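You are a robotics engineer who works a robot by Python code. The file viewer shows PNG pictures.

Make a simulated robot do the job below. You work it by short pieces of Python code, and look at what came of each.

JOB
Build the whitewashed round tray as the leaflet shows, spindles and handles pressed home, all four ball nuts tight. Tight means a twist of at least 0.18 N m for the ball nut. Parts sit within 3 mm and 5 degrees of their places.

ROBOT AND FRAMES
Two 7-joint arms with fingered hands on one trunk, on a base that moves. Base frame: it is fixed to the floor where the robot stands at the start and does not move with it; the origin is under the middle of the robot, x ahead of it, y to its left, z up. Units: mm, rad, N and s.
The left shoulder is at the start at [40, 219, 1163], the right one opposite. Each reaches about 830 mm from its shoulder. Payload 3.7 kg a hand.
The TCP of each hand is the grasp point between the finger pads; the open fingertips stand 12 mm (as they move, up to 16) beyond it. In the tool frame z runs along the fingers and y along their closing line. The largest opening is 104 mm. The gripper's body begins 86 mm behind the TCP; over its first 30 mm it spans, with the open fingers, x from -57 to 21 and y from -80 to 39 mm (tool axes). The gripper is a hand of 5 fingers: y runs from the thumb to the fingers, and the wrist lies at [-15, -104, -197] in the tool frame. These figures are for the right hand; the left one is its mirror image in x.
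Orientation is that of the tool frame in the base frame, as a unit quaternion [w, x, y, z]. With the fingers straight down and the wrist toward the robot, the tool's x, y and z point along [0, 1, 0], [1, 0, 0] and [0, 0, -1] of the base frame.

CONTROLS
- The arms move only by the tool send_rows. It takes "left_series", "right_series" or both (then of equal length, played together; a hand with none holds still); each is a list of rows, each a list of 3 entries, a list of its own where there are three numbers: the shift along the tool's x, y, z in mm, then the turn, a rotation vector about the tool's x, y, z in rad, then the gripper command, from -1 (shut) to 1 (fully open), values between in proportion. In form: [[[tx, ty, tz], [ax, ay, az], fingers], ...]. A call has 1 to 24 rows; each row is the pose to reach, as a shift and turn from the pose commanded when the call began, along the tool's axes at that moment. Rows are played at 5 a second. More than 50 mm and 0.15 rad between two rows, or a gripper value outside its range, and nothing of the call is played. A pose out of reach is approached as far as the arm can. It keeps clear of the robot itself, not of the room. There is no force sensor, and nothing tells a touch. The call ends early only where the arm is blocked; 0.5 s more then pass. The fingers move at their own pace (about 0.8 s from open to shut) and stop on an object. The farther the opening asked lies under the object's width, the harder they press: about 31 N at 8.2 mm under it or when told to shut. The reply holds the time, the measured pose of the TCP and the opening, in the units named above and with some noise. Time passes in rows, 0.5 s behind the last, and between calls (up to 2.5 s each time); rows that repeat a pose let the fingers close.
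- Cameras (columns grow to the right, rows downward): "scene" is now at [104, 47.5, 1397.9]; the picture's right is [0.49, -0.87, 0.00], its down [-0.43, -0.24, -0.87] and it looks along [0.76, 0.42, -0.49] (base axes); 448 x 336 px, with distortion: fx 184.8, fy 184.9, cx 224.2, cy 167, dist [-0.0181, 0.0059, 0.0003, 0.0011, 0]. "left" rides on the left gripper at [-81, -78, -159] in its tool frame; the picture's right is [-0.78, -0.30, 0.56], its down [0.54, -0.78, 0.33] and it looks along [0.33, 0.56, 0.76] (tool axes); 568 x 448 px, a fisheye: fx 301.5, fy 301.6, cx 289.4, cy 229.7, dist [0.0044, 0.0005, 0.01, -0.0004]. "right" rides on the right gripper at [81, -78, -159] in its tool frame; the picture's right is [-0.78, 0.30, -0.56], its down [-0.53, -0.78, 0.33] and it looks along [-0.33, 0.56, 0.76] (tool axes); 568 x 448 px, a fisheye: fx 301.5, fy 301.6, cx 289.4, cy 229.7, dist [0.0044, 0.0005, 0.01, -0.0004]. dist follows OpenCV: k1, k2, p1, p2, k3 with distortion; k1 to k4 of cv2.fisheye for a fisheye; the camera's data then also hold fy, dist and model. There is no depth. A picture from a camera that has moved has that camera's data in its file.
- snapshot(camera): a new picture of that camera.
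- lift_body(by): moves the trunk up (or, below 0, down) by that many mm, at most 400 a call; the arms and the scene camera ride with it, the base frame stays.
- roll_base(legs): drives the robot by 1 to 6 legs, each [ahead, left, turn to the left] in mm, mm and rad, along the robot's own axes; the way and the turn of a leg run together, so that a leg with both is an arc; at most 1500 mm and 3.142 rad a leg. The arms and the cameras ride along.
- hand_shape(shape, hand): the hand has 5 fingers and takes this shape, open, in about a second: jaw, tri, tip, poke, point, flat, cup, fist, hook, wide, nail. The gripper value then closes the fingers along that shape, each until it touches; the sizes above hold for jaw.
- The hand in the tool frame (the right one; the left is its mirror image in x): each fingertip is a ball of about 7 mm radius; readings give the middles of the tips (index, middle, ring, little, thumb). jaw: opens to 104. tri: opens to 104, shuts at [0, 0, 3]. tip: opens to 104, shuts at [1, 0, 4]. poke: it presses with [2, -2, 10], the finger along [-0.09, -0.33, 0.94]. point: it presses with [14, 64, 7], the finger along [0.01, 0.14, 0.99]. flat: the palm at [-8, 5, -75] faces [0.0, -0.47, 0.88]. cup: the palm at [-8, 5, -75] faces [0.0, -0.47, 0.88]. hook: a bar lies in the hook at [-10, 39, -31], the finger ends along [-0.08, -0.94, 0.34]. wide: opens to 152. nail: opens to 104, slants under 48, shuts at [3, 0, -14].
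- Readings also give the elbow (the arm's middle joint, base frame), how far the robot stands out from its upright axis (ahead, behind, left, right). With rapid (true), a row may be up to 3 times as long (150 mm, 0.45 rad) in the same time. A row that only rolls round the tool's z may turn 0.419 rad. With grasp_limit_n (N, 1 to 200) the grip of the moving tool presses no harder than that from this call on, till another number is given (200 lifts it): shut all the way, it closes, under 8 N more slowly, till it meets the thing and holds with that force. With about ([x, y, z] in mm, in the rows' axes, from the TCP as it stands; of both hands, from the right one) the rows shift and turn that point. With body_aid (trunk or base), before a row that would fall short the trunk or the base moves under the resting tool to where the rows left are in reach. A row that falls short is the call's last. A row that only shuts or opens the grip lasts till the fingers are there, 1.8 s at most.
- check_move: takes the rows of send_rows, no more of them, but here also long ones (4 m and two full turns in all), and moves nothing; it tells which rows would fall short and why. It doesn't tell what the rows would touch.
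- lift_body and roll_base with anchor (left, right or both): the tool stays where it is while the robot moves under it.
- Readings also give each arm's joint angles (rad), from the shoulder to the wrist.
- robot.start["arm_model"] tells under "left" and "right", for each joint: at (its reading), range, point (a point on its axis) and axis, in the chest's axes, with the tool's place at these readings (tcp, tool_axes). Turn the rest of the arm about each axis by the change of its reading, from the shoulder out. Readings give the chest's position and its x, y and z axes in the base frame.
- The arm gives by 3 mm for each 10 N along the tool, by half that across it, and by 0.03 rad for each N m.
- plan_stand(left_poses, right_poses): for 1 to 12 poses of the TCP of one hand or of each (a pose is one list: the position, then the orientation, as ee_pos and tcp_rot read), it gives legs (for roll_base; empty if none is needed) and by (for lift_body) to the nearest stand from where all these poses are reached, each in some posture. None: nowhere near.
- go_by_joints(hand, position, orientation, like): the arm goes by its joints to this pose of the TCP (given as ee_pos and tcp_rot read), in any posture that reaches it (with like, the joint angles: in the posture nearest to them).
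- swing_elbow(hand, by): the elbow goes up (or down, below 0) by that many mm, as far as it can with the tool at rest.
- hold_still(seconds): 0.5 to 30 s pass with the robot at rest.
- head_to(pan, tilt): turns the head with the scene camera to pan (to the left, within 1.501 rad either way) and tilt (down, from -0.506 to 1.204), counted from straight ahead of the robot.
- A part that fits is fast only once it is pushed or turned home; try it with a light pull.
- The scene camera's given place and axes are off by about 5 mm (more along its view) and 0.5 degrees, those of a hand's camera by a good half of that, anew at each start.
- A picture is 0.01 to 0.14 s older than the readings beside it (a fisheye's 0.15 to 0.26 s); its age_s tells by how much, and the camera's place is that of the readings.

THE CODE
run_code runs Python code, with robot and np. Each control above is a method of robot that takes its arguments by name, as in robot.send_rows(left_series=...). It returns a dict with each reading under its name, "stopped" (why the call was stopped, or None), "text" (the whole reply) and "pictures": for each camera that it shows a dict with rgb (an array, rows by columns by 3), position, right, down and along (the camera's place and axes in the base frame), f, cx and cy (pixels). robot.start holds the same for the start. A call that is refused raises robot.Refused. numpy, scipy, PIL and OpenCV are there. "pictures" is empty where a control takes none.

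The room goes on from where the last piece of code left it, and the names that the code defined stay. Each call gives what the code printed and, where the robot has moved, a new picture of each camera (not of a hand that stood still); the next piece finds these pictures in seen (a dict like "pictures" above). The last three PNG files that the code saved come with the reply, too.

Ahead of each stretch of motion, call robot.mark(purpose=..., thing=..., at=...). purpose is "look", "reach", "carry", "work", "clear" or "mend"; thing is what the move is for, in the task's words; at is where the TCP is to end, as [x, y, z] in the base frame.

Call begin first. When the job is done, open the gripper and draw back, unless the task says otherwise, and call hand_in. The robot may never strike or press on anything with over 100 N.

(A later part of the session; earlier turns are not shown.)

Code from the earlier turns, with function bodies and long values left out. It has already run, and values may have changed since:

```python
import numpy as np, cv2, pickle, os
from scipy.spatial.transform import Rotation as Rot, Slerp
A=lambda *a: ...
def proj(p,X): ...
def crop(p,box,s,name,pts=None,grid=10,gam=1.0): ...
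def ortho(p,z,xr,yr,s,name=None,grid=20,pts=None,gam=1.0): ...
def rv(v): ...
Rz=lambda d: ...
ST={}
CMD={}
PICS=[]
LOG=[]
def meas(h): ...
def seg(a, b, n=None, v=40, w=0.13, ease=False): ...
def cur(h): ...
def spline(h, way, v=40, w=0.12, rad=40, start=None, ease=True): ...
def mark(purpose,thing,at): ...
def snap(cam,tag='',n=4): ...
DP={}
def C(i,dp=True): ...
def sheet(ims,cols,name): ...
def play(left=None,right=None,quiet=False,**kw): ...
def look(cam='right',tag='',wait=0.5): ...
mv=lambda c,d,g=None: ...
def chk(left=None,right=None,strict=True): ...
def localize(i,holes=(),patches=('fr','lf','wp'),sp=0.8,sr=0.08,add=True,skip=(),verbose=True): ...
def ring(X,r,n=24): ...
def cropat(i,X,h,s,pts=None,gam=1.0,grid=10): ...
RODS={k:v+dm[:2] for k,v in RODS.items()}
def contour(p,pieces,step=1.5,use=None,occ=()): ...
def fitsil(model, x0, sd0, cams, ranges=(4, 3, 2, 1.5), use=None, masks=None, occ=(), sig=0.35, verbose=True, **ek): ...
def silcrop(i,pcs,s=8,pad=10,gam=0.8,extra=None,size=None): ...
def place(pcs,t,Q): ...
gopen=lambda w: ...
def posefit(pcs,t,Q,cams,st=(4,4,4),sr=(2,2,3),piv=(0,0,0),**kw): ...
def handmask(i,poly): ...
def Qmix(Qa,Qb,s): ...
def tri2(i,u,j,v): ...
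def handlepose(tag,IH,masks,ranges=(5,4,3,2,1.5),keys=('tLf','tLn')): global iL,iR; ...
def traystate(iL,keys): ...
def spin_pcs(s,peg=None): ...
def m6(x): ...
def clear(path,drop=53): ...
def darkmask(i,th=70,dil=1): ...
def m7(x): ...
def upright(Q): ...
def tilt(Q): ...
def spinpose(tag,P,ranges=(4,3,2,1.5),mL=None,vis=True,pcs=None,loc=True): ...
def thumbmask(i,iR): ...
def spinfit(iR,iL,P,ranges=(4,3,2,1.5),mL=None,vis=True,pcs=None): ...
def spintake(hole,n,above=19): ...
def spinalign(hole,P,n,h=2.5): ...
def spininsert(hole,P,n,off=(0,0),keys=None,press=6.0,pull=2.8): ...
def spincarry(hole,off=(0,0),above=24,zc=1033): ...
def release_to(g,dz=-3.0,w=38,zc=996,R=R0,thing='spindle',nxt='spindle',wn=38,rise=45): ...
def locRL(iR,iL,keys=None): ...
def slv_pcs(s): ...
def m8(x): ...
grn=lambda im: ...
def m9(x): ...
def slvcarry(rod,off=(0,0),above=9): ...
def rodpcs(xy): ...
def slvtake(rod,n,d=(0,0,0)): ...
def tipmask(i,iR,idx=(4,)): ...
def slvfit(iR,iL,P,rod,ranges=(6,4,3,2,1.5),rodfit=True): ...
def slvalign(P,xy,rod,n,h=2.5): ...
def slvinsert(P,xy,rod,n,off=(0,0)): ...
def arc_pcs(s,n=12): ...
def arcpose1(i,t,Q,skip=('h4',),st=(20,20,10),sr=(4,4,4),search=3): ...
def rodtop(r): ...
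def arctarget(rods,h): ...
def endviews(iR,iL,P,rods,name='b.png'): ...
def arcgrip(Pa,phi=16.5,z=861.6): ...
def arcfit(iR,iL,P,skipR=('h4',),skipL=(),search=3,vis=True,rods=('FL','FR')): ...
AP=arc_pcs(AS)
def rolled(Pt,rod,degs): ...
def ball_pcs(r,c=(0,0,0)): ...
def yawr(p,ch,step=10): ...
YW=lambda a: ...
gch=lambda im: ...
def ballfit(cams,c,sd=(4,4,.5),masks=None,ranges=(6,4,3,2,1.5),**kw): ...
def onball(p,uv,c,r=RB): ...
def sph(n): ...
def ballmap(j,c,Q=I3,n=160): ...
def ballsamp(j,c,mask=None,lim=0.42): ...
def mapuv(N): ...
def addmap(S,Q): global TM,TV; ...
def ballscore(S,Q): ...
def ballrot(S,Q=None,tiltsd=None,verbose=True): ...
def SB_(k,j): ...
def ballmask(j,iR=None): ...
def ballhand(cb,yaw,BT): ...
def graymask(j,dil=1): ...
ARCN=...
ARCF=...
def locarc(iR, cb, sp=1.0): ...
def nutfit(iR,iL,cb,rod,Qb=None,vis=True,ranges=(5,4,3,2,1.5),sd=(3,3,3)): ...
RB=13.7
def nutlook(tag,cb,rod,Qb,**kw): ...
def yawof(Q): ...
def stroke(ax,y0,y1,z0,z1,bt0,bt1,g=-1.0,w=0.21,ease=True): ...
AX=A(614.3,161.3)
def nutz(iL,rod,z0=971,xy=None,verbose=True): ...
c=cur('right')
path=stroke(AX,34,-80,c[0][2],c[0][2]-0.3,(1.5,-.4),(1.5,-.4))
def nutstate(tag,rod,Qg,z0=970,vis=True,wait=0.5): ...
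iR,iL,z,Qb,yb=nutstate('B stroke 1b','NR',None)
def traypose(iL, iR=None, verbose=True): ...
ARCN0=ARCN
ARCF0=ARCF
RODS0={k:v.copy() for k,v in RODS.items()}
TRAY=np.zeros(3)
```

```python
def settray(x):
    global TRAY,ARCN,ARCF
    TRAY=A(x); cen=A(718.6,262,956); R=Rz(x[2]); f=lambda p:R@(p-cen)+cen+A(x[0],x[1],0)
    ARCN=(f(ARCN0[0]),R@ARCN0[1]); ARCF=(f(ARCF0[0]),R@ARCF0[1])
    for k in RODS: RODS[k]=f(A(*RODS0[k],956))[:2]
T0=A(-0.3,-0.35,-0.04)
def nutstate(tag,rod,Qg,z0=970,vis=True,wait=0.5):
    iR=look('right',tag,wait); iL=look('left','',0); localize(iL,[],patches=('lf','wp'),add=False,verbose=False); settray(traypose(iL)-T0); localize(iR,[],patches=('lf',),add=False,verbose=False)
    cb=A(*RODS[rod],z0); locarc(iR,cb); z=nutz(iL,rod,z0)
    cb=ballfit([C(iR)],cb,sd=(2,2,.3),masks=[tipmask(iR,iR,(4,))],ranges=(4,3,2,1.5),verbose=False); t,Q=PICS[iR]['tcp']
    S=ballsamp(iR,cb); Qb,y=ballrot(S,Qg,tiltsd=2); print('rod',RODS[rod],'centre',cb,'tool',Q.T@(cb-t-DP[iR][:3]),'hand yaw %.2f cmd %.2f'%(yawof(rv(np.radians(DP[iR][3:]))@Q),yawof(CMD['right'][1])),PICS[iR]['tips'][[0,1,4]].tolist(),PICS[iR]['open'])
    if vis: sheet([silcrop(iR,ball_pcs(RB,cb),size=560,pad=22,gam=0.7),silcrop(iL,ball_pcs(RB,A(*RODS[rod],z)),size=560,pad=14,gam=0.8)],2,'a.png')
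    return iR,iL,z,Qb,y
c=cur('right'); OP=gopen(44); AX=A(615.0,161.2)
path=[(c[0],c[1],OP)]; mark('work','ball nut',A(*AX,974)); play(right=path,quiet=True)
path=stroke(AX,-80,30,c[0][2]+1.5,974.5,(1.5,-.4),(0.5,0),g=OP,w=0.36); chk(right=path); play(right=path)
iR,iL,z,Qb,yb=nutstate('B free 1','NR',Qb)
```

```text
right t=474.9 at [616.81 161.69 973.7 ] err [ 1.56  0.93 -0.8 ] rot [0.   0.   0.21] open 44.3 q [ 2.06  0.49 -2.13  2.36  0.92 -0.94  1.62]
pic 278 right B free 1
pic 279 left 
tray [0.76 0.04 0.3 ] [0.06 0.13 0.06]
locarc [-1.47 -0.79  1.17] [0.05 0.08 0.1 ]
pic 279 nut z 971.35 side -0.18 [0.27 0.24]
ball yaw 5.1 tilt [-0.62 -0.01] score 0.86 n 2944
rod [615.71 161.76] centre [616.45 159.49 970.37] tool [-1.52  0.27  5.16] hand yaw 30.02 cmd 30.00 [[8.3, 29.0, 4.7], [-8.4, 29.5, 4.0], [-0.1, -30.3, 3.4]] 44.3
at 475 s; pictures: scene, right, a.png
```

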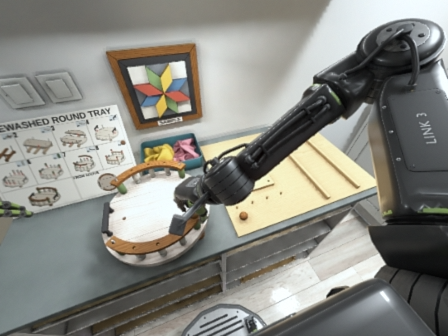

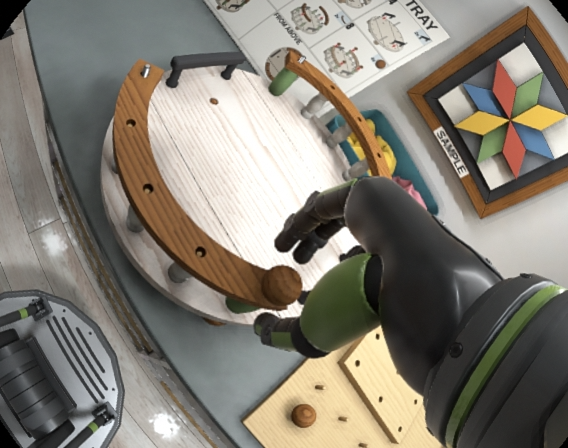

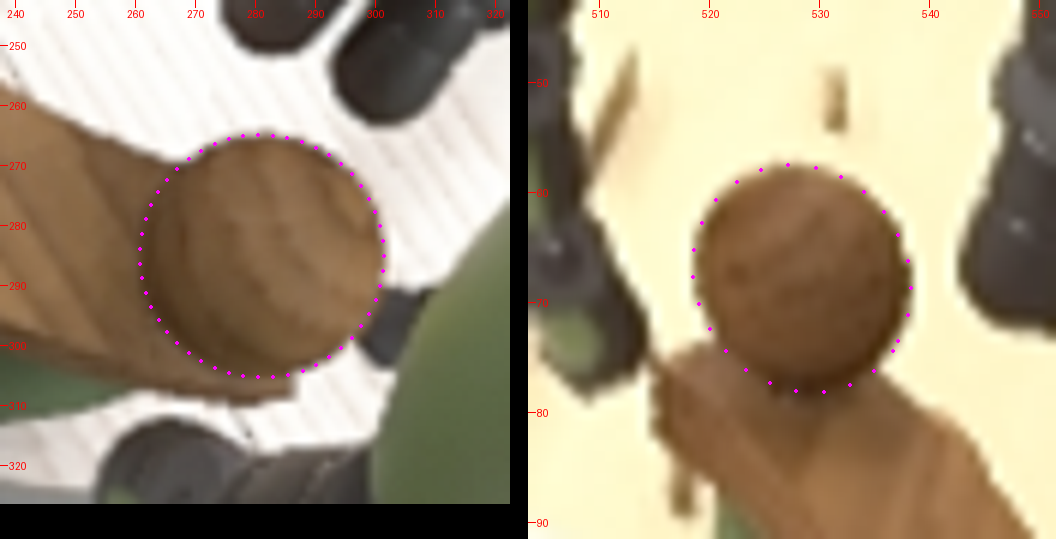

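```python
BT0=(0.7,-0.3); TURN={}
def unwrap(d): return -((-d+60)%360-60)
def nutcycle(rod,AX,yb,y0,y1,zg,dz=-0.5,F=10,tag='',w=0.21,look_=True):
    c=cur('right'); ya=yawof(c[1]); ya=ya+360 if ya<-150 else ya; mark('work','ball nut',A(*AX,zg))
    if c[2]<-0.9: play(right=[(c[0],c[1],OP)],quiet=True)
    b=(c[1].T@(A(*AX,0)-c[0]*A(1,1,0)))[:2]
    p1=stroke(AX,ya,y0,max(c[0][2],zg),zg,b,BT0,g=OP,w=0.37); p2=stroke(AX,y0,y1,zg,zg+dz,BT0,BT0,w=w)
    chk(right=p1+p2); play(right=p1,quiet=True); e0=meas('right')[0]-CMD['right'][0]
    play(right=[(p1[-1][0],p1[-1][1],-1.0)],grasp_limit_n=F,quiet=True); print('closed',e0,ST['right_opening'],np.array(ST['right_fingertips'])[[0,1,4]].tolist())
    play(right=p2)
    iR,iL,z,Qb,y=nutstate(tag,rod,None,z0=zg-3.5); d=unwrap(y-yb); TURN[rod]=TURN.get(rod,0)+d; print('nut turned %.0f of %.0f, total %.0f'%(d,y1-y0,TURN[rod]))
    return y
TURN['NR']=-219; AX=A(616.0,160.2)
yb=nutcycle('NR',AX,yb,148,-62,974.0,tag='B stroke 2')
```

```text
closed [ 0.47  1.26 -0.6 ] 20.8 [[9.0, 16.6, 3.7], [-9.4, 15.6, 2.5], [0.2, -20.4, 2.9]]
right t=484.0 at [615.96 158.06 972.3 ] err [ 0.43 -1.55 -1.2 ] rot [ 0.01 -0.23  0.18] open 18.5 q [ 1.89  0.05 -1.9   1.95  1.61 -1.8   2.9 ]
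pic 280 right B stroke 2
pic 281 left 
tray [0.9  0.39 0.28] [0.06 0.13 0.06]
no features
locarc [0.84 0.25 0.74] [0.06 0.18 0.1 ]
pic 281 nut z 968.77 side -2.02 [0.6 0.5]
ball yaw 161.1 tilt [-1.59  0.15] score 0.75 n 2908
rod [615.82 162.15] centre [616.24 160.54 970.73] tool [ 0.54 -2.24  2.3 ] hand yaw -61.97 cmd -62.00 [[8.5, 16.7, 4.2], [-8.8, 14.2, 3.9], [-1.1, -19.5, 3.4]] 18.5
nut turned -204 of -210, total -423
at 485 s; pictures: scene, right, a.png
```

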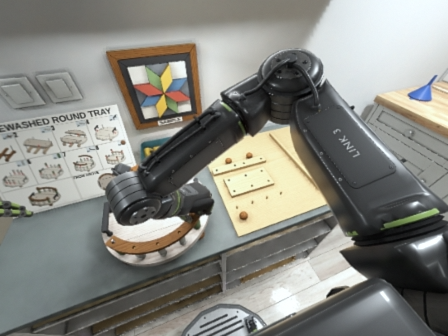

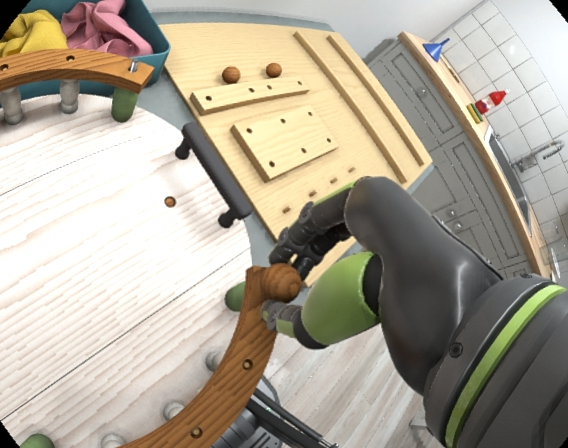

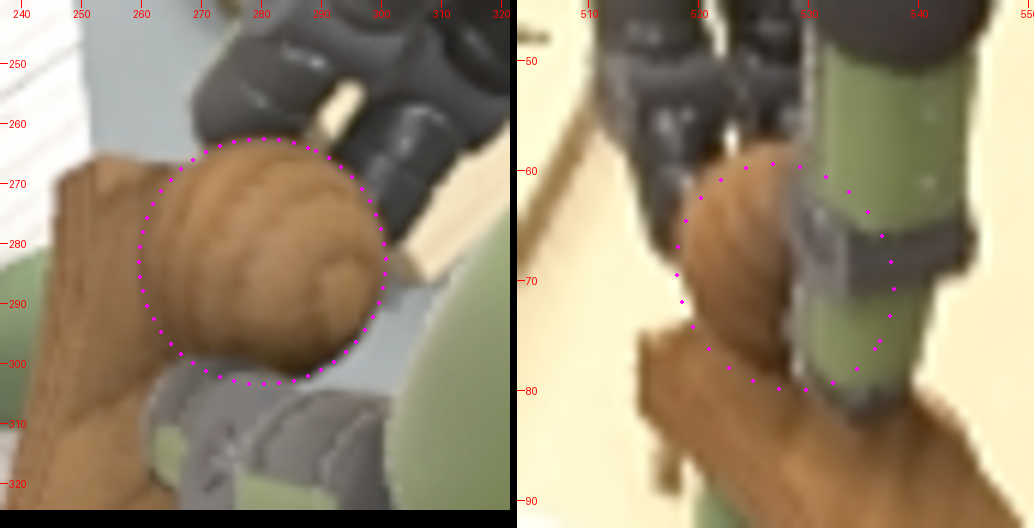

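```python
ims=[]
for j,xy in ((273,RODS0['NR']),(275,RODS0['NR']+A(-.3,.6)),(279,RODS['NR']+A(0,-.4)),(281,RODS['NR'])):
    ct=contour(C(j),ball_pcs(RB,A(*xy,971.0)),step=2.5)[:,4:6]; ims.append(crop(PICS[j],(512,52,544,88),13,None,pts=np.r_[ct,proj(C(j),ring(A(*xy,956.3),3.7,12))],gam=0.6))
sheet(ims,4,'a.png')
js=snap('scene')['id']
```

```text
at 485 s; pictures: a.png
```

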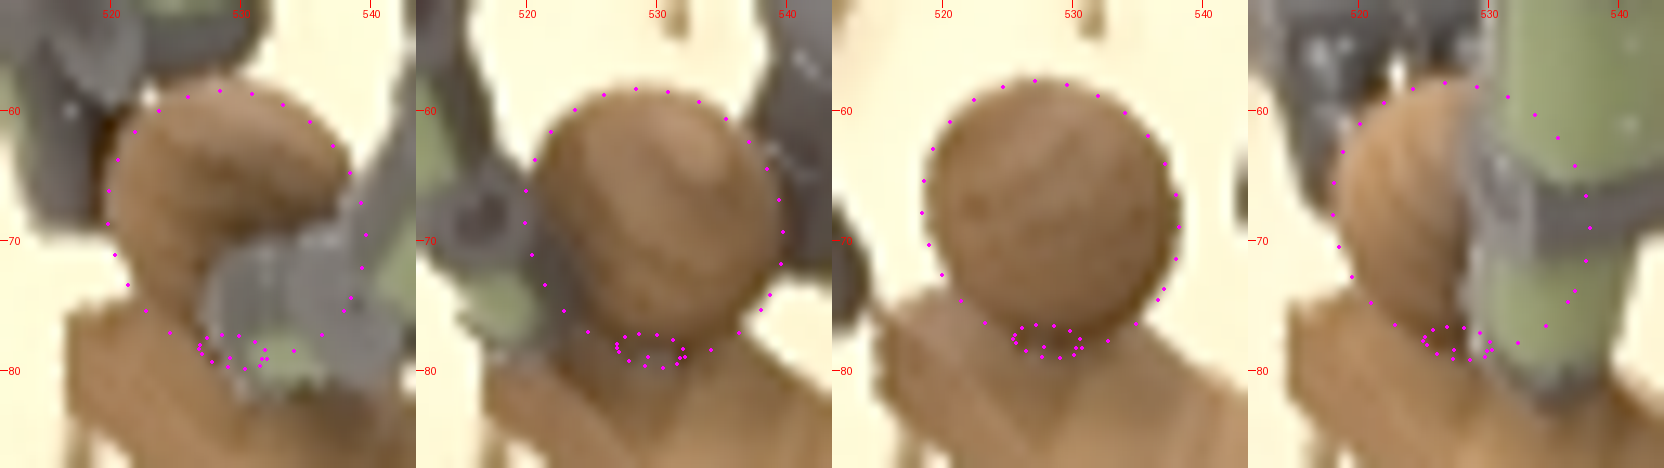

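```python
c=cur('right'); mark('work','ball nut',c[0]+A(0,0,2.5)); iL0=iL=281
play(right=[mv(c,(0,0,1.5)),mv(c,(0,0,3))])
iR=look('right','B pull'); iL=look('left','',0); localize(iL,[],patches=('lf','wp'),add=False,verbose=False); print(meas('right')[0],PICS[280]['tcp'][0],PICS[iR]['tips'][[0,1,4]].tolist())
sheet([crop(PICS[j],(506,48,556,92),13,None,gam=0.7) for j in (281,iL)]+[crop(PICS[j],(240,250,310,315),9,None,gam=0.7) for j in (280,iR)],2,'a.png')
```

```text
right t=485.3 at [615.85 158.63 974.  ] err [ 0.33 -0.97 -2.5 ] rot [ 0.01 -0.23 -0.23] open 18.5 q [ 1.95  0.03 -1.94  1.96  1.65 -1.74  2.9 ]
pic 283 right B pull
pic 284 left 
[615.76 158.67 973.9 ] [615.96 158.06 972.3 ] [[9.2, 17.3, 4.0], [-8.8, 14.2, 3.9], [-0.3, -18.4, 3.3]]
at 486 s; pictures: scene, a.png
```

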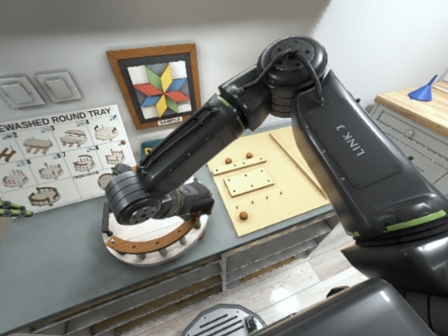

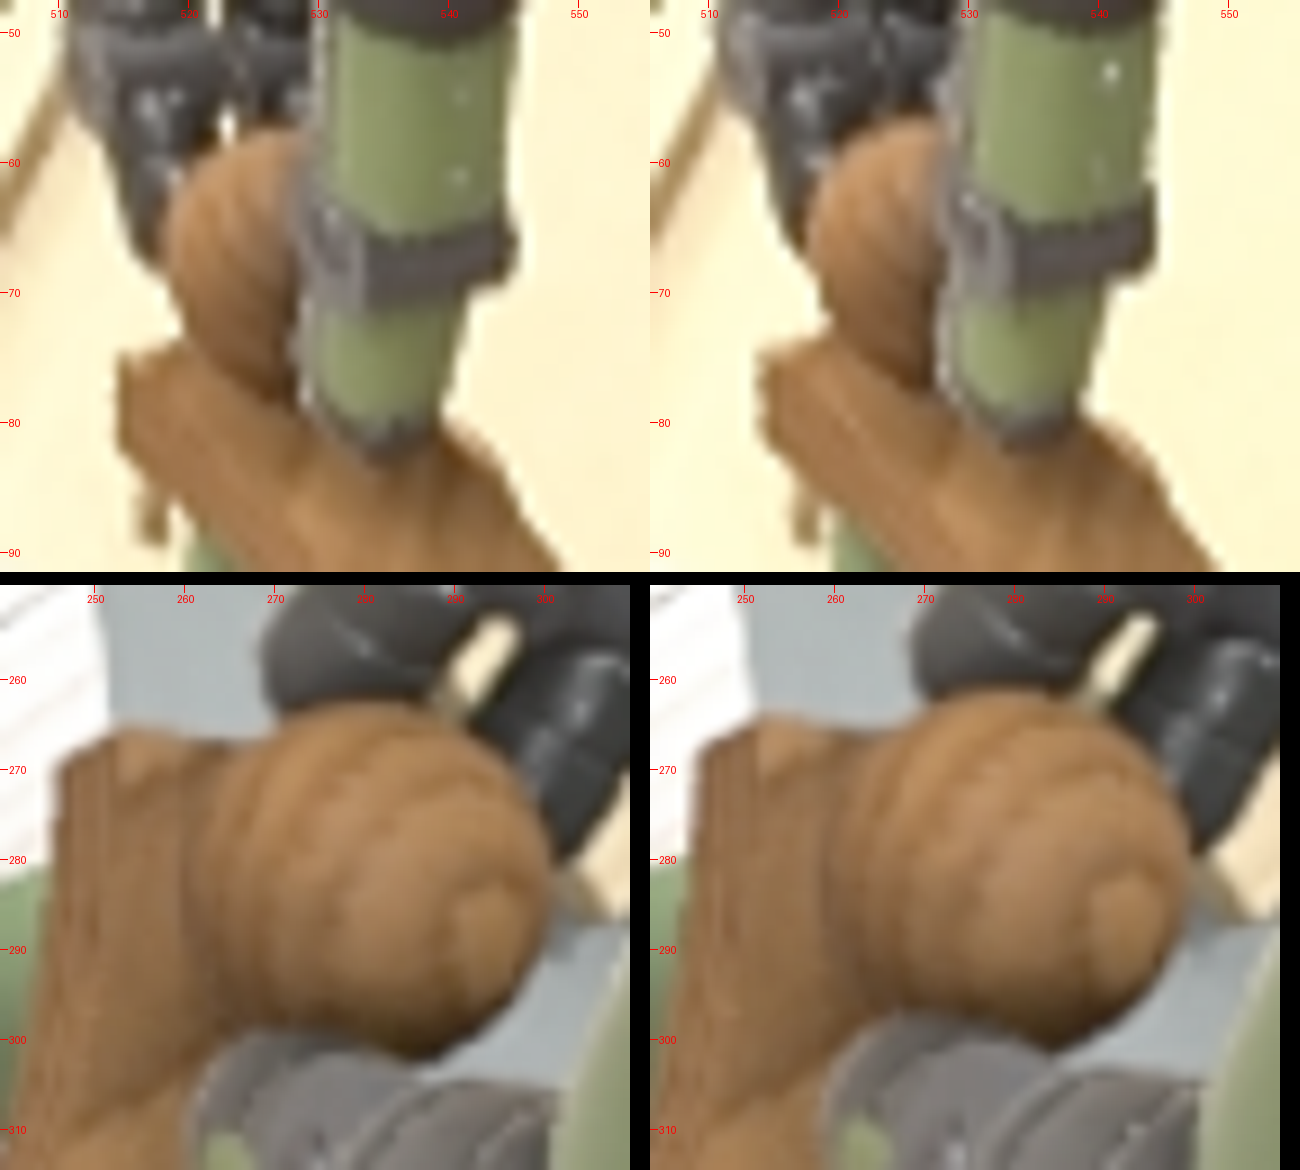

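```python
c=cur('right'); play(right=[mv(c,(0,0,-2.5))],quiet=True)
AX=A(615.9,160.3)
for k in (3,4):
    t0=TURN['NR']; yb=nutcycle('NR',AX,yb,148,-62,973.6-0.55*(k-3),dz=-0.6,tag='B stroke %d'%k)
    if TURN['NR']-t0>-180: break
```

```text
closed [ 1.34 -0.74  0.2 ] 20.3 [[9.0, 15.7, 3.7], [-9.0, 16.5, 3.8], [0.3, -20.8, 2.4]]
right t=497.4 at [615.59 160.45 973.  ] err [0.16 0.74 0.  ] rot [ 0.24 -0.1  -0.07] open 16.7 q [ 1.91  0.05 -1.91  1.95  1.62 -1.78  2.9 ]
pic 285 right B stroke 3
pic 286 left 
tray [0.66 0.8  0.04] [0.06 0.12 0.06]
no features
locarc [ 0.37  0.23 -0.76] [0.06 0.18 0.1 ]
pic 286 nut z 967.06 side -1.16 [0.84 0.72]
ball yaw -48.1 tilt [-1.87 -0.62] score 0.68 n 2875
rod [615.16 163.  ] centre [615.94 161.14 970.29] tool [ 0.13 -0.48  1.75] hand yaw -62.23 cmd -62.00 [[9.1, 14.5, 4.9], [-9.7, 15.5, 4.4], [-0.3, -20.5, 3.1]] 16.7
nut turned -209 of -210, total -632
closed [ 1.04 -0.41 -0.15] 21.5 [[9.3, 17.5, 4.1], [-8.2, 18.0, 4.7], [0.5, -18.0, 3.2]]
right t=509.8 at [614.28 160.95 971.2 ] err [-1.14  1.25 -1.25] rot [ 0.01 -0.11 -0.07] open 20.3 q [ 1.9   0.04 -1.91  1.95  1.62 -1.79  2.9 ]
pic 287 right B stroke 4
pic 288 left 
tray [1.17 0.54 0.23] [0.06 0.13 0.06]
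no features
locarc [ 0.88 -0.16  0.26] [0.05 0.17 0.1 ]
pic 288 nut z 967.22 side -0.67 [0.78 1.38]
ball yaw 108.1 tilt [-0.78 -0.96] score 0.78 n 2866
rod [615.98 162.4 ] centre [616.63 160.94 969.8 ] tool [1.31 0.48 1.56] hand yaw -62.07 cmd -62.00 [[7.6, 16.6, 4.6], [-9.1, 15.9, 2.8], [0.4, -19.3, 3.5]] 20.3
nut turned -204 of -210, total -836
at 510 s; pictures: scene, a.png
```

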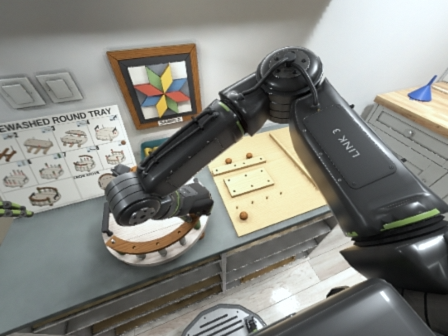

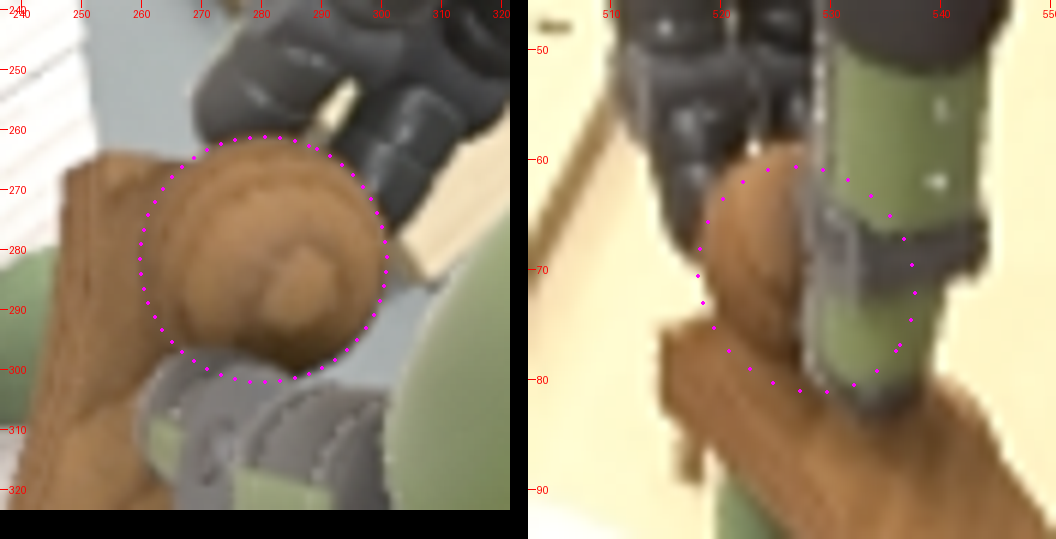

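```python
for k in (5,6):
    t0=TURN['NR']; yb=nutcycle('NR',AX,yb,148,-62,972.9-0.4*(k-5),dz=-0.5,tag='B stroke %d'%k)
    if TURN['NR']-t0>-180: break
```

```text
closed [-0.3   0.85  0.  ] 21.0 [[9.5, 17.0, 3.8], [-8.7, 15.6, 3.9], [-0.1, -20.3, 2.9]]
right t=523.1 at [614.83 159.88 971.1 ] err [-0.59  0.18 -1.3 ] rot [ 0.14 -0.34 -0.07] open 20.5 q [ 1.91  0.04 -1.92  1.95  1.62 -1.78  2.91]
pic 289 right B stroke 5
pic 290 left 
tray [1.04 0.82 0.1 ] [0.06 0.13 0.06]
no features
locarc [0.4  0.19 0.35] [0.06 0.18 0.11]
pic 290 nut z 967.47 side 0.47 [0.76 1.33]
ball yaw -97.6 tilt [-1.38  0.36] score 0.75 n 2886
rod [615.63 162.92] centre [616.09 161.87 969.54] tool [ 1.5  -1.12  2.12] hand yaw -62.07 cmd -62.00 [[9.6, 16.3, 3.7], [-10.0, 15.0, 2.7], [-0.4, -19.2, 2.8]] 20.5
nut turned -206 of -210, total -1042
closed [ 1.49  1.88 -0.5 ] 21.2 [[8.4, 16.7, 3.6], [-8.9, 16.9, 4.1], [0.1, -18.6, 2.7]]
right t=536.7 at [614.14 160.58 971.4 ] err [-1.29  0.87 -0.6 ] rot [-0.23 -0.01  0.29] open 19.2 q [ 1.91  0.04 -1.93  1.95  1.62 -1.77  2.9 ]
pic 291 right B stroke 6
pic 292 left 
tray [1.42 0.57 0.26] [0.06 0.13 0.06]
no features
locarc [0.75 0.25 1.16] [0.06 0.18 0.11]
pic 292 nut z 967.36 side -1.85 [1.68 1.13]
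ball yaw 62.7 tilt [-0.17 -0.26] score 0.77 n 2866
rod [616.29 162.38] centre [616.83 161.54 969.16] tool [2.13 0.22 3.5 ] hand yaw -61.71 cmd -62.00 [[8.9, 17.0, 5.0], [-8.9, 15.2, 4.6], [-0.9, -19.5, 3.3]] 19.2
nut turned -200 of -210, total -1241
at 537 s; pictures: scene, a.png
```

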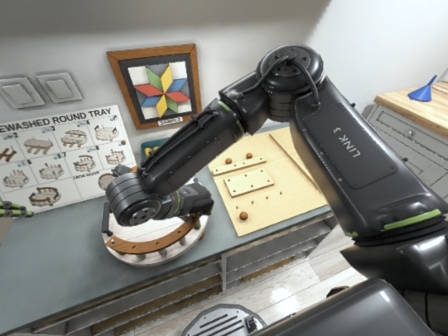

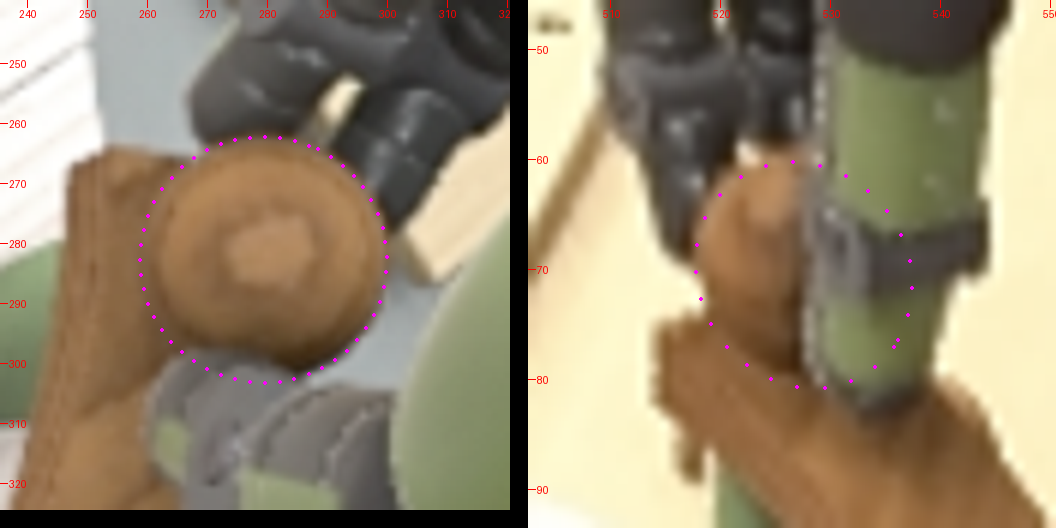

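```python
AX=A(616.2,160.6)
yb=nutcycle('NR',AX,yb,148,-62,972.3,dz=-0.3,tag='B stroke 7')
```

```text
closed [0.35 0.51 0.1 ] 17.5 [[8.8, 16.5, 5.2], [-8.3, 15.8, 3.2], [-0.5, -20.1, 3.7]]
right t=549.7 at [615.06 159.9  972.4 ] err [-0.67 -0.1   0.4 ] rot [-0.21 -0.36  0.03] open 17.9 q [ 1.92  0.04 -1.93  1.95  1.63 -1.77  2.9 ]
pic 293 right B stroke 7
pic 294 left 
tray [1.54 0.42 0.23] [0.06 0.13 0.06]
no features
locarc [0.89 0.37 1.29] [0.06 0.2  0.11]
pic 294 nut z 967.53 side 1.35 [1.01 1.34]
ball yaw -139.3 tilt [-1.84 -0.58] score 0.78 n 2827
rod [616.37 162.27] centre [616.94 161.67 968.8 ] tool [ 1.47 -0.87  4.98] hand yaw -61.82 cmd -62.00 [[9.7, 16.0, 4.1], [-10.3, 14.5, 4.3], [-1.4, -19.1, 2.9]] 17.9
nut turned -202 of -210, total -1443
at 550 s; pictures: scene, a.png
```

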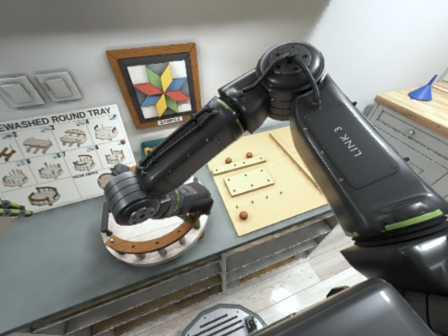

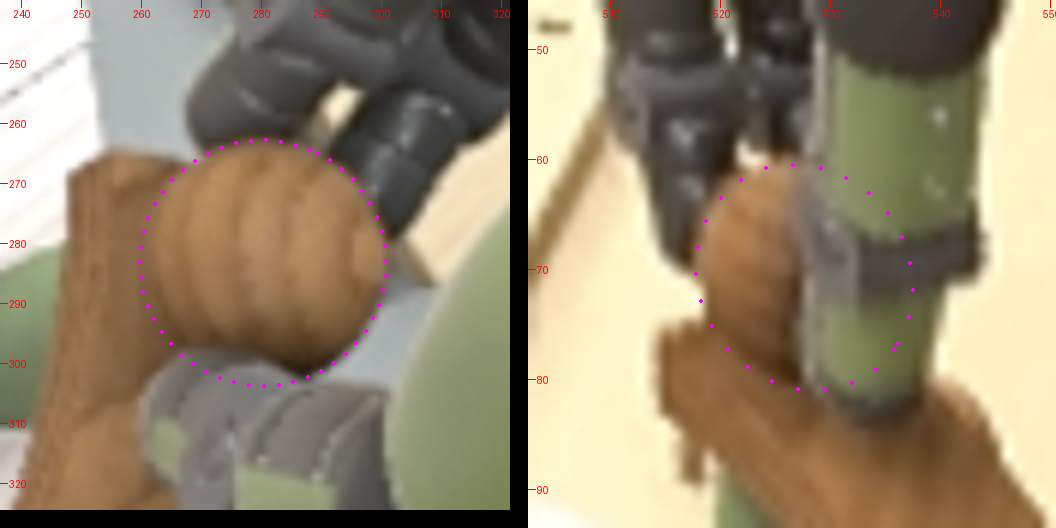

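```python
AX=A(616.3,160.7)
yb=nutcycle('NR',AX,yb,148,-62,971.9,dz=-0.2,tag='B stroke 8')
```

```text
closed [ 1.08  0.62 -0.3 ] 22.5 [[9.3, 17.8, 3.9], [-7.6, 16.9, 2.0], [0.2, -18.6, 3.2]]
right t=562.2 at [617.28 160.12 971.4 ] err [ 1.46  0.01 -0.3 ] rot [ 0.01 -0.11 -0.23] open 6.7 q [ 1.91  0.05 -1.91  1.95  1.62 -1.78  2.9 ]
pic 295 right B stroke 8
pic 296 left 
tray [1.28 0.61 0.36] [0.09 0.17 0.12]
no features
locarc [-0.81 -0.5   0.5 ] [0.08 0.22 0.13]
pic 296 nut z 968.53 side 0.03 [1.31 0.88]
ball yaw -45.3 tilt [-1.54  3.17] score 0.23 n 464
rod [616.34 162.23] centre [617.99 163.35 968.36] tool [ 3.01 -2.66  3.45] hand yaw -62.07 cmd -62.00 [[8.5, 7.4, 1.9], [-9.1, 8.6, 3.3], [-0.4, 1.2, -1.5]] 6.7
nut turned -266 of -210, total -1709
at 568 s; pictures: scene, right, a.png
```

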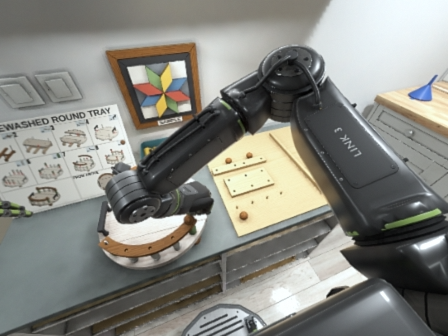

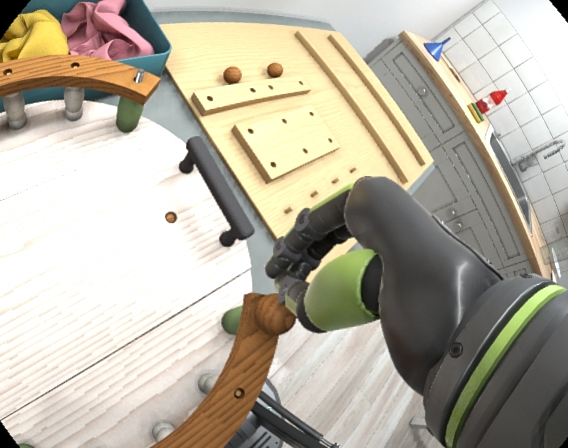

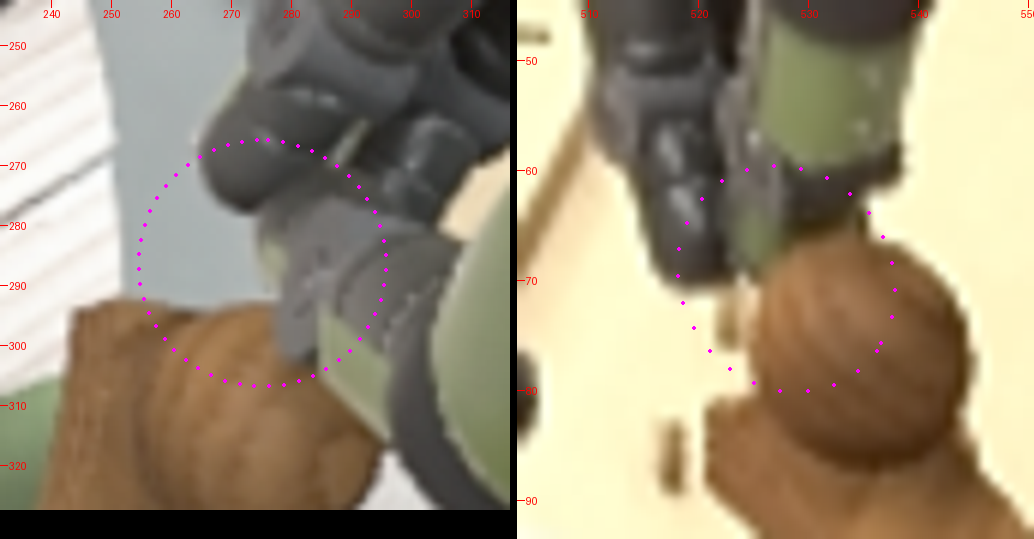

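```python
iL=296; iR=295
sheet([crop(PICS[j],(300,30,568,260),3,None,grid=20) for j in (294,296)],2,'a.png')
sheet([ortho(C(j),956.3,(530,900),(110,420),2.2) for j in (294,296)],2,'b.png')
print(ST['right_fingertips'],meas('right')[0],CMD['right'][0])
```

```text
[[8.5, 7.4, 1.9], [-9.1, 8.6, 3.3], [-25.0, -4.1, -65.2], [-36.9, -6.1, -71.3], [-0.4, 1.2, -1.5]] [617.38 160.09 971.3 ] [615.82 160.11 971.7 ]
at 568 s; pictures: a.png, b.png
```

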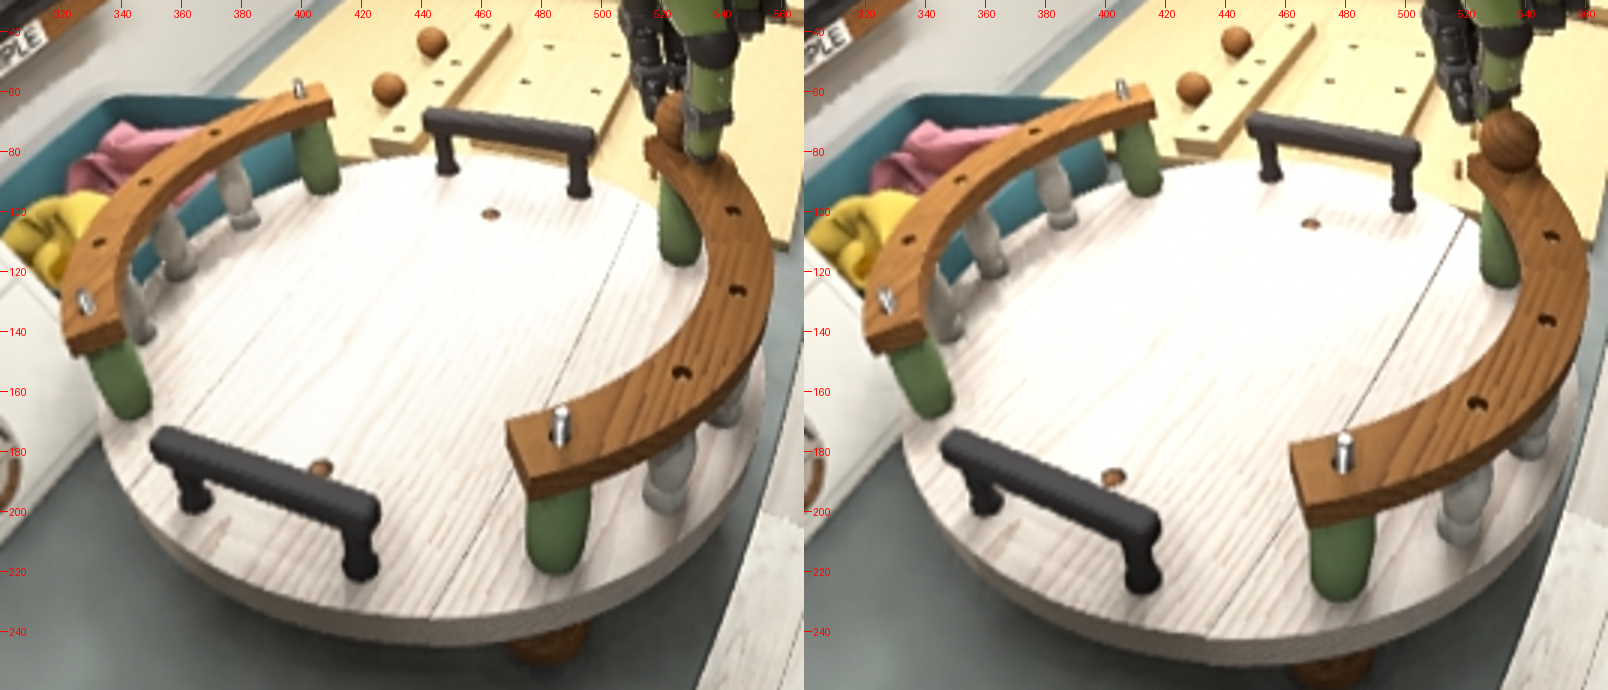

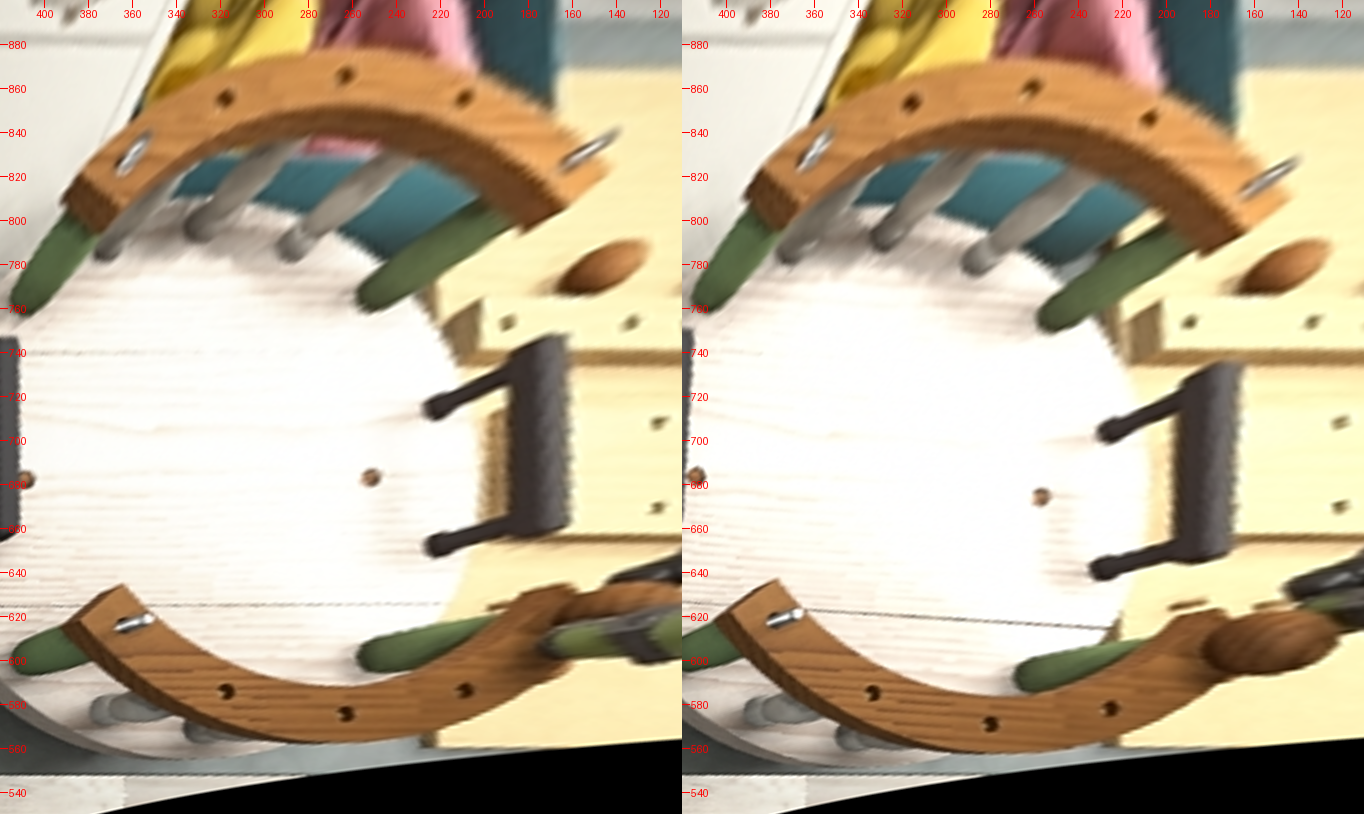

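```python
TRAY=A(-4.5,8.5,-3.8); x=traypose(296); TRAY=x; x=traypose(296); settray(x-T0); print(RODS)
z=nutz(296,'NR',968)
c=cur('right'); AX=RODS['NR']+A(0,-0.8); mark('mend','ball nut',A(*AX,990))
p1=[mv(c,(1,-2,8)),mv(c,(1,-2,20)),mv(c,(0,0,30))]
p2=spline('right',[(A(*AX,1001),YW(-20),OP),(A(*AX,990),YW(30),OP)],start=p1[-1],w=0.13)
chk(right=p1+p2); play(right=p1+p2)
iR,iL,z,Qb,y=nutstate('B free after slip','NR',None,z0=968); print('turn in last stroke',unwrap(y+139.3-(TRAY[2]-0.27)))
```

```text
tray [-3.33  7.7  -3.71] [0.06 0.12 0.05]
tray [-3.33  7.7  -3.71] [0.06 0.12 0.05]
{'FL': array([826.49, 363.69]), 'FR': array([813.6 , 162.85]), 'NL': array([617.85, 377.53]), 'NR': array([604.83, 176.95])}
pic 296 nut z 967.89 side -0.42 [0.39 0.31]
right t=572.8 at [606.41 178.11 990.8 ] err [1.58 1.96 0.8 ] rot [-0.06 -0.25 -0.15] open 43.1 q [ 2.03  0.46 -2.    2.37  1.   -1.04  1.61]
pic 297 right B free after slip
pic 298 left 
tray [-3.38  7.6  -3.74] [0.06 0.12 0.06]
locarc [-1.46 -1.06  1.4 ] [0.06 0.1  0.12]
pic 298 nut z 967.98 side -0.32 [0.25 0.25]
ball yaw 162.5 tilt [0.45 0.11] score 0.83 n 2929
rod [604.74 176.89] centre [604.62 175.   968.13] tool [-2.09 -1.45 25.32] hand yaw 29.86 cmd 30.00 [[9.1, 29.0, 4.2], [-8.8, 29.1, 3.5], [-0.2, -30.0, 3.2]] 43.1
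turn in last stroke -54.22486191225346
at 573 s; pictures: scene, right, a.png
```

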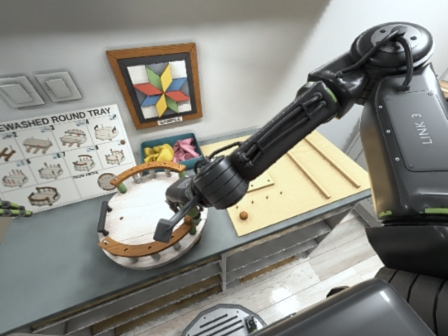

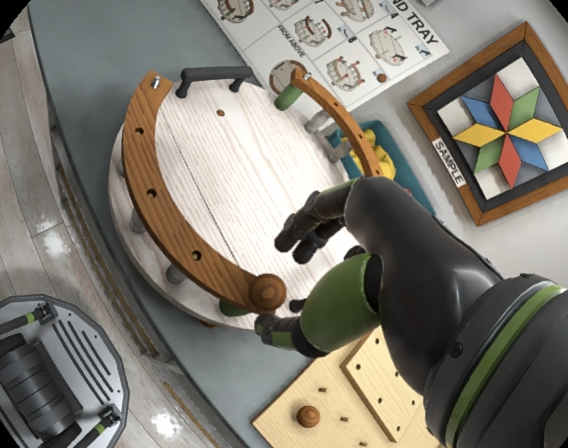

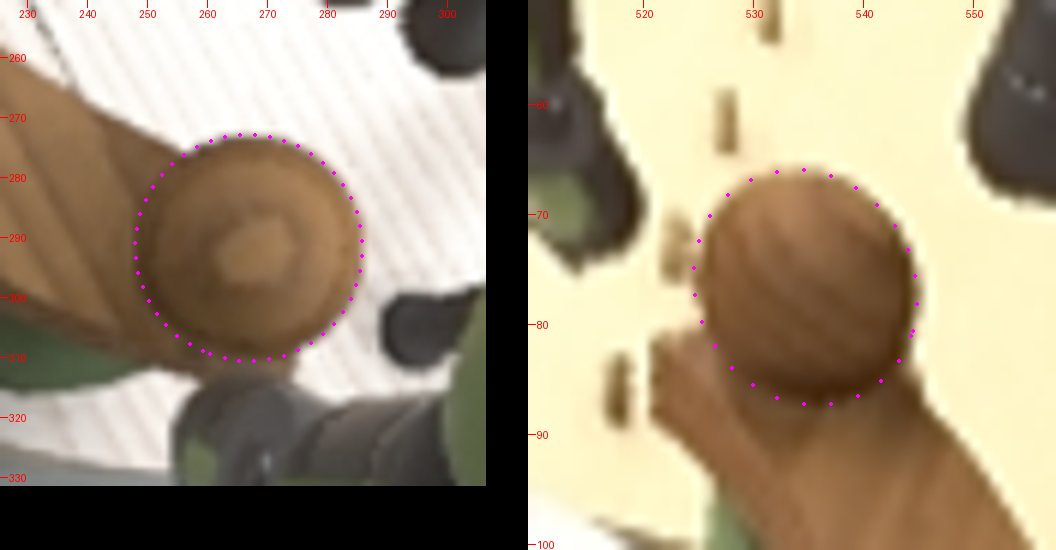

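```python
yb=y; AX=A(605.3,175.4); c=cur('right'); Q=YW(30); g=A(*AX,971.6)-Q@A(*BT0,0)
mark('work','ball nut',g); play(right=seg(c,(g,Q,OP),3))
def torqstate(tag,rod,Qg,wait=0.5):
    iR=look('right',tag,wait); localize(iR,[],patches=('lf',),add=False,verbose=False); t,Q=PICS[iR]['tcp']
    cb=ballfit([C(iR)],t+DP.get(iR,np.zeros(6))[:3]+Q@A(0.7,-0.3,3.6),sd=(2,2,.5),masks=[tipmask(iR,iR,(4,))],ranges=(5,4,3,2,1.5),verbose=False); Qb,y=ballrot(ballsamp(iR,cb),Qg,tiltsd=2,verbose=False)
    lag=np.degrees(Rot.from_matrix(Q@CMD['right'][1].T).as_rotvec())
    print(tag,'cmd %.1f'%yawof(CMD['right'][1]),'lag',lag,'pos err',t-CMD['right'][0],'nut yaw %.1f'%y,'in tool',Q.T@(cb-t-DP.get(iR,np.zeros(6))[:3]),PICS[iR]['tips'][[0,1,4]].tolist())
    return iR,Qb,y
i0,Qb,y0=torqstate('open','NR',Qb)
c=cur('right'); play(right=[(c[0],c[1],-1.0)],grasp_limit_n=22,quiet=True)
i1,Qb,y1=torqstate('closed','NR',Qb)
path=stroke(AX,30,20,971.6,971.6,BT0,BT0,w=0.09,ease=False); play(right=path,quiet=True)
i2,Qb,y2=torqstate('10 deg','NR',Qb)
iL=look('left','',0); localize(iL,[],patches=('lf','wp'),add=False,verbose=False); traypose(iL)
sheet([crop(PICS[j],(235,235,325,330),6,None,gam=0.7) for j in (i0,i1,i2)],3,'a.png')
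```

```text
right t=574.1 at [606.84 175.06 971.4 ] err [ 0.93  0.11 -0.2 ] rot [-0.07 -0.09 -0.15] open 43.1 q [ 1.98  0.46 -2.03  2.36  0.92 -1.04  1.62]
pic 299 right open
open cmd 30.0 lag [ 0.01 -0.16 -0.15] pos err [0.74 0.18 0.1 ] nut yaw 161.7 in tool [ 1.99 -1.16  3.75] [[9.1, 29.0, 4.2], [-8.8, 29.1, 3.5], [-0.2, -30.0, 3.2]]
pic 300 right closed
closed cmd 30.0 lag [ 0.01 -0.16 -0.15] pos err [ 0.89  0.02 -0.1 ] nut yaw 162.4 in tool [ 2.32 -1.31  3.13] [[9.2, 14.5, 3.6], [-9.3, 12.0, 4.6], [-1.1, -21.0, 3.5]]
pic 301 right 10 deg
10 deg cmd 20.0 lag [-0.16  0.16  0.07] pos err [0.54 0.07 0.6 ] nut yaw 162.6 in tool [ 2.09 -1.18  3.34] [[9.2, 14.5, 3.6], [-11.0, 11.1, 3.1], [-3.6, -20.0, 1.9]]
pic 302 left 
tray [-3.34  7.68 -3.75] [0.06 0.12 0.06]
at 578 s; pictures: scene, right, a.png
```

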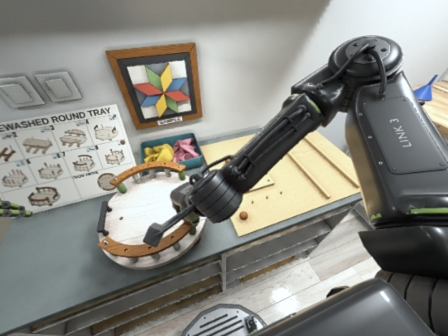

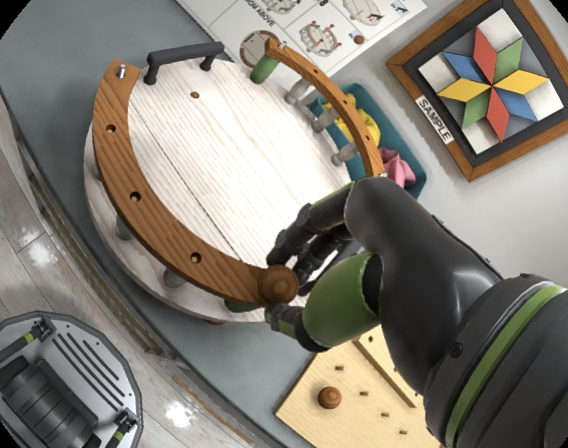

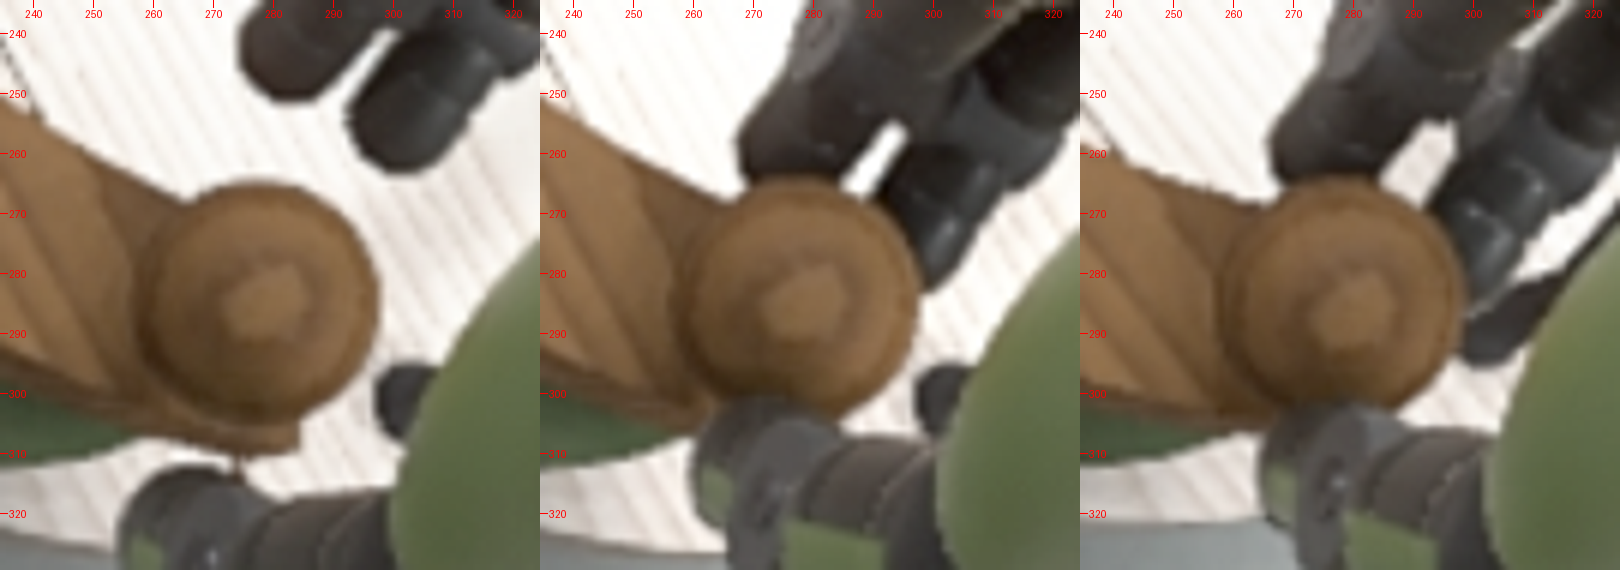

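```python
path=stroke(AX,20,10,971.6,971.6,BT0,BT0,w=0.09,ease=False); play(right=path,quiet=True)
i3,Qb,y3=torqstate('20 deg','NR',Qb); print(ST['right_joint angles'],ST['right_tcp_rot'])
iL=look('left','',0); localize(iL,[],patches=('lf','wp'),add=False,verbose=False); traypose(iL)
sheet([crop(PICS[j],(235,235,325,330),6,None,gam=0.7) for j in (i1,i2,i3)],3,'a.png')
```

```text
pic 303 right 20 deg
20 deg cmd 10.0 lag [ 0.09  0.07 -0.08] pos err [ 1.07 -0.12 -1.3 ] nut yaw 153.3 in tool [ 1.38 -1.81  3.07] [[8.9, 14.1, 4.2], [-9.2, 11.6, 4.2], [-2.7, -20.7, 2.8]]
[1.957, 0.335, -1.981, 2.354, 0.99, -1.314, 1.983] [-0.001, 0.493, 0.87, 0.0]
pic 304 left 
tray [-3.41  7.83 -3.82] [0.06 0.12 0.05]
at 579 s; pictures: scene, right, a.png
```

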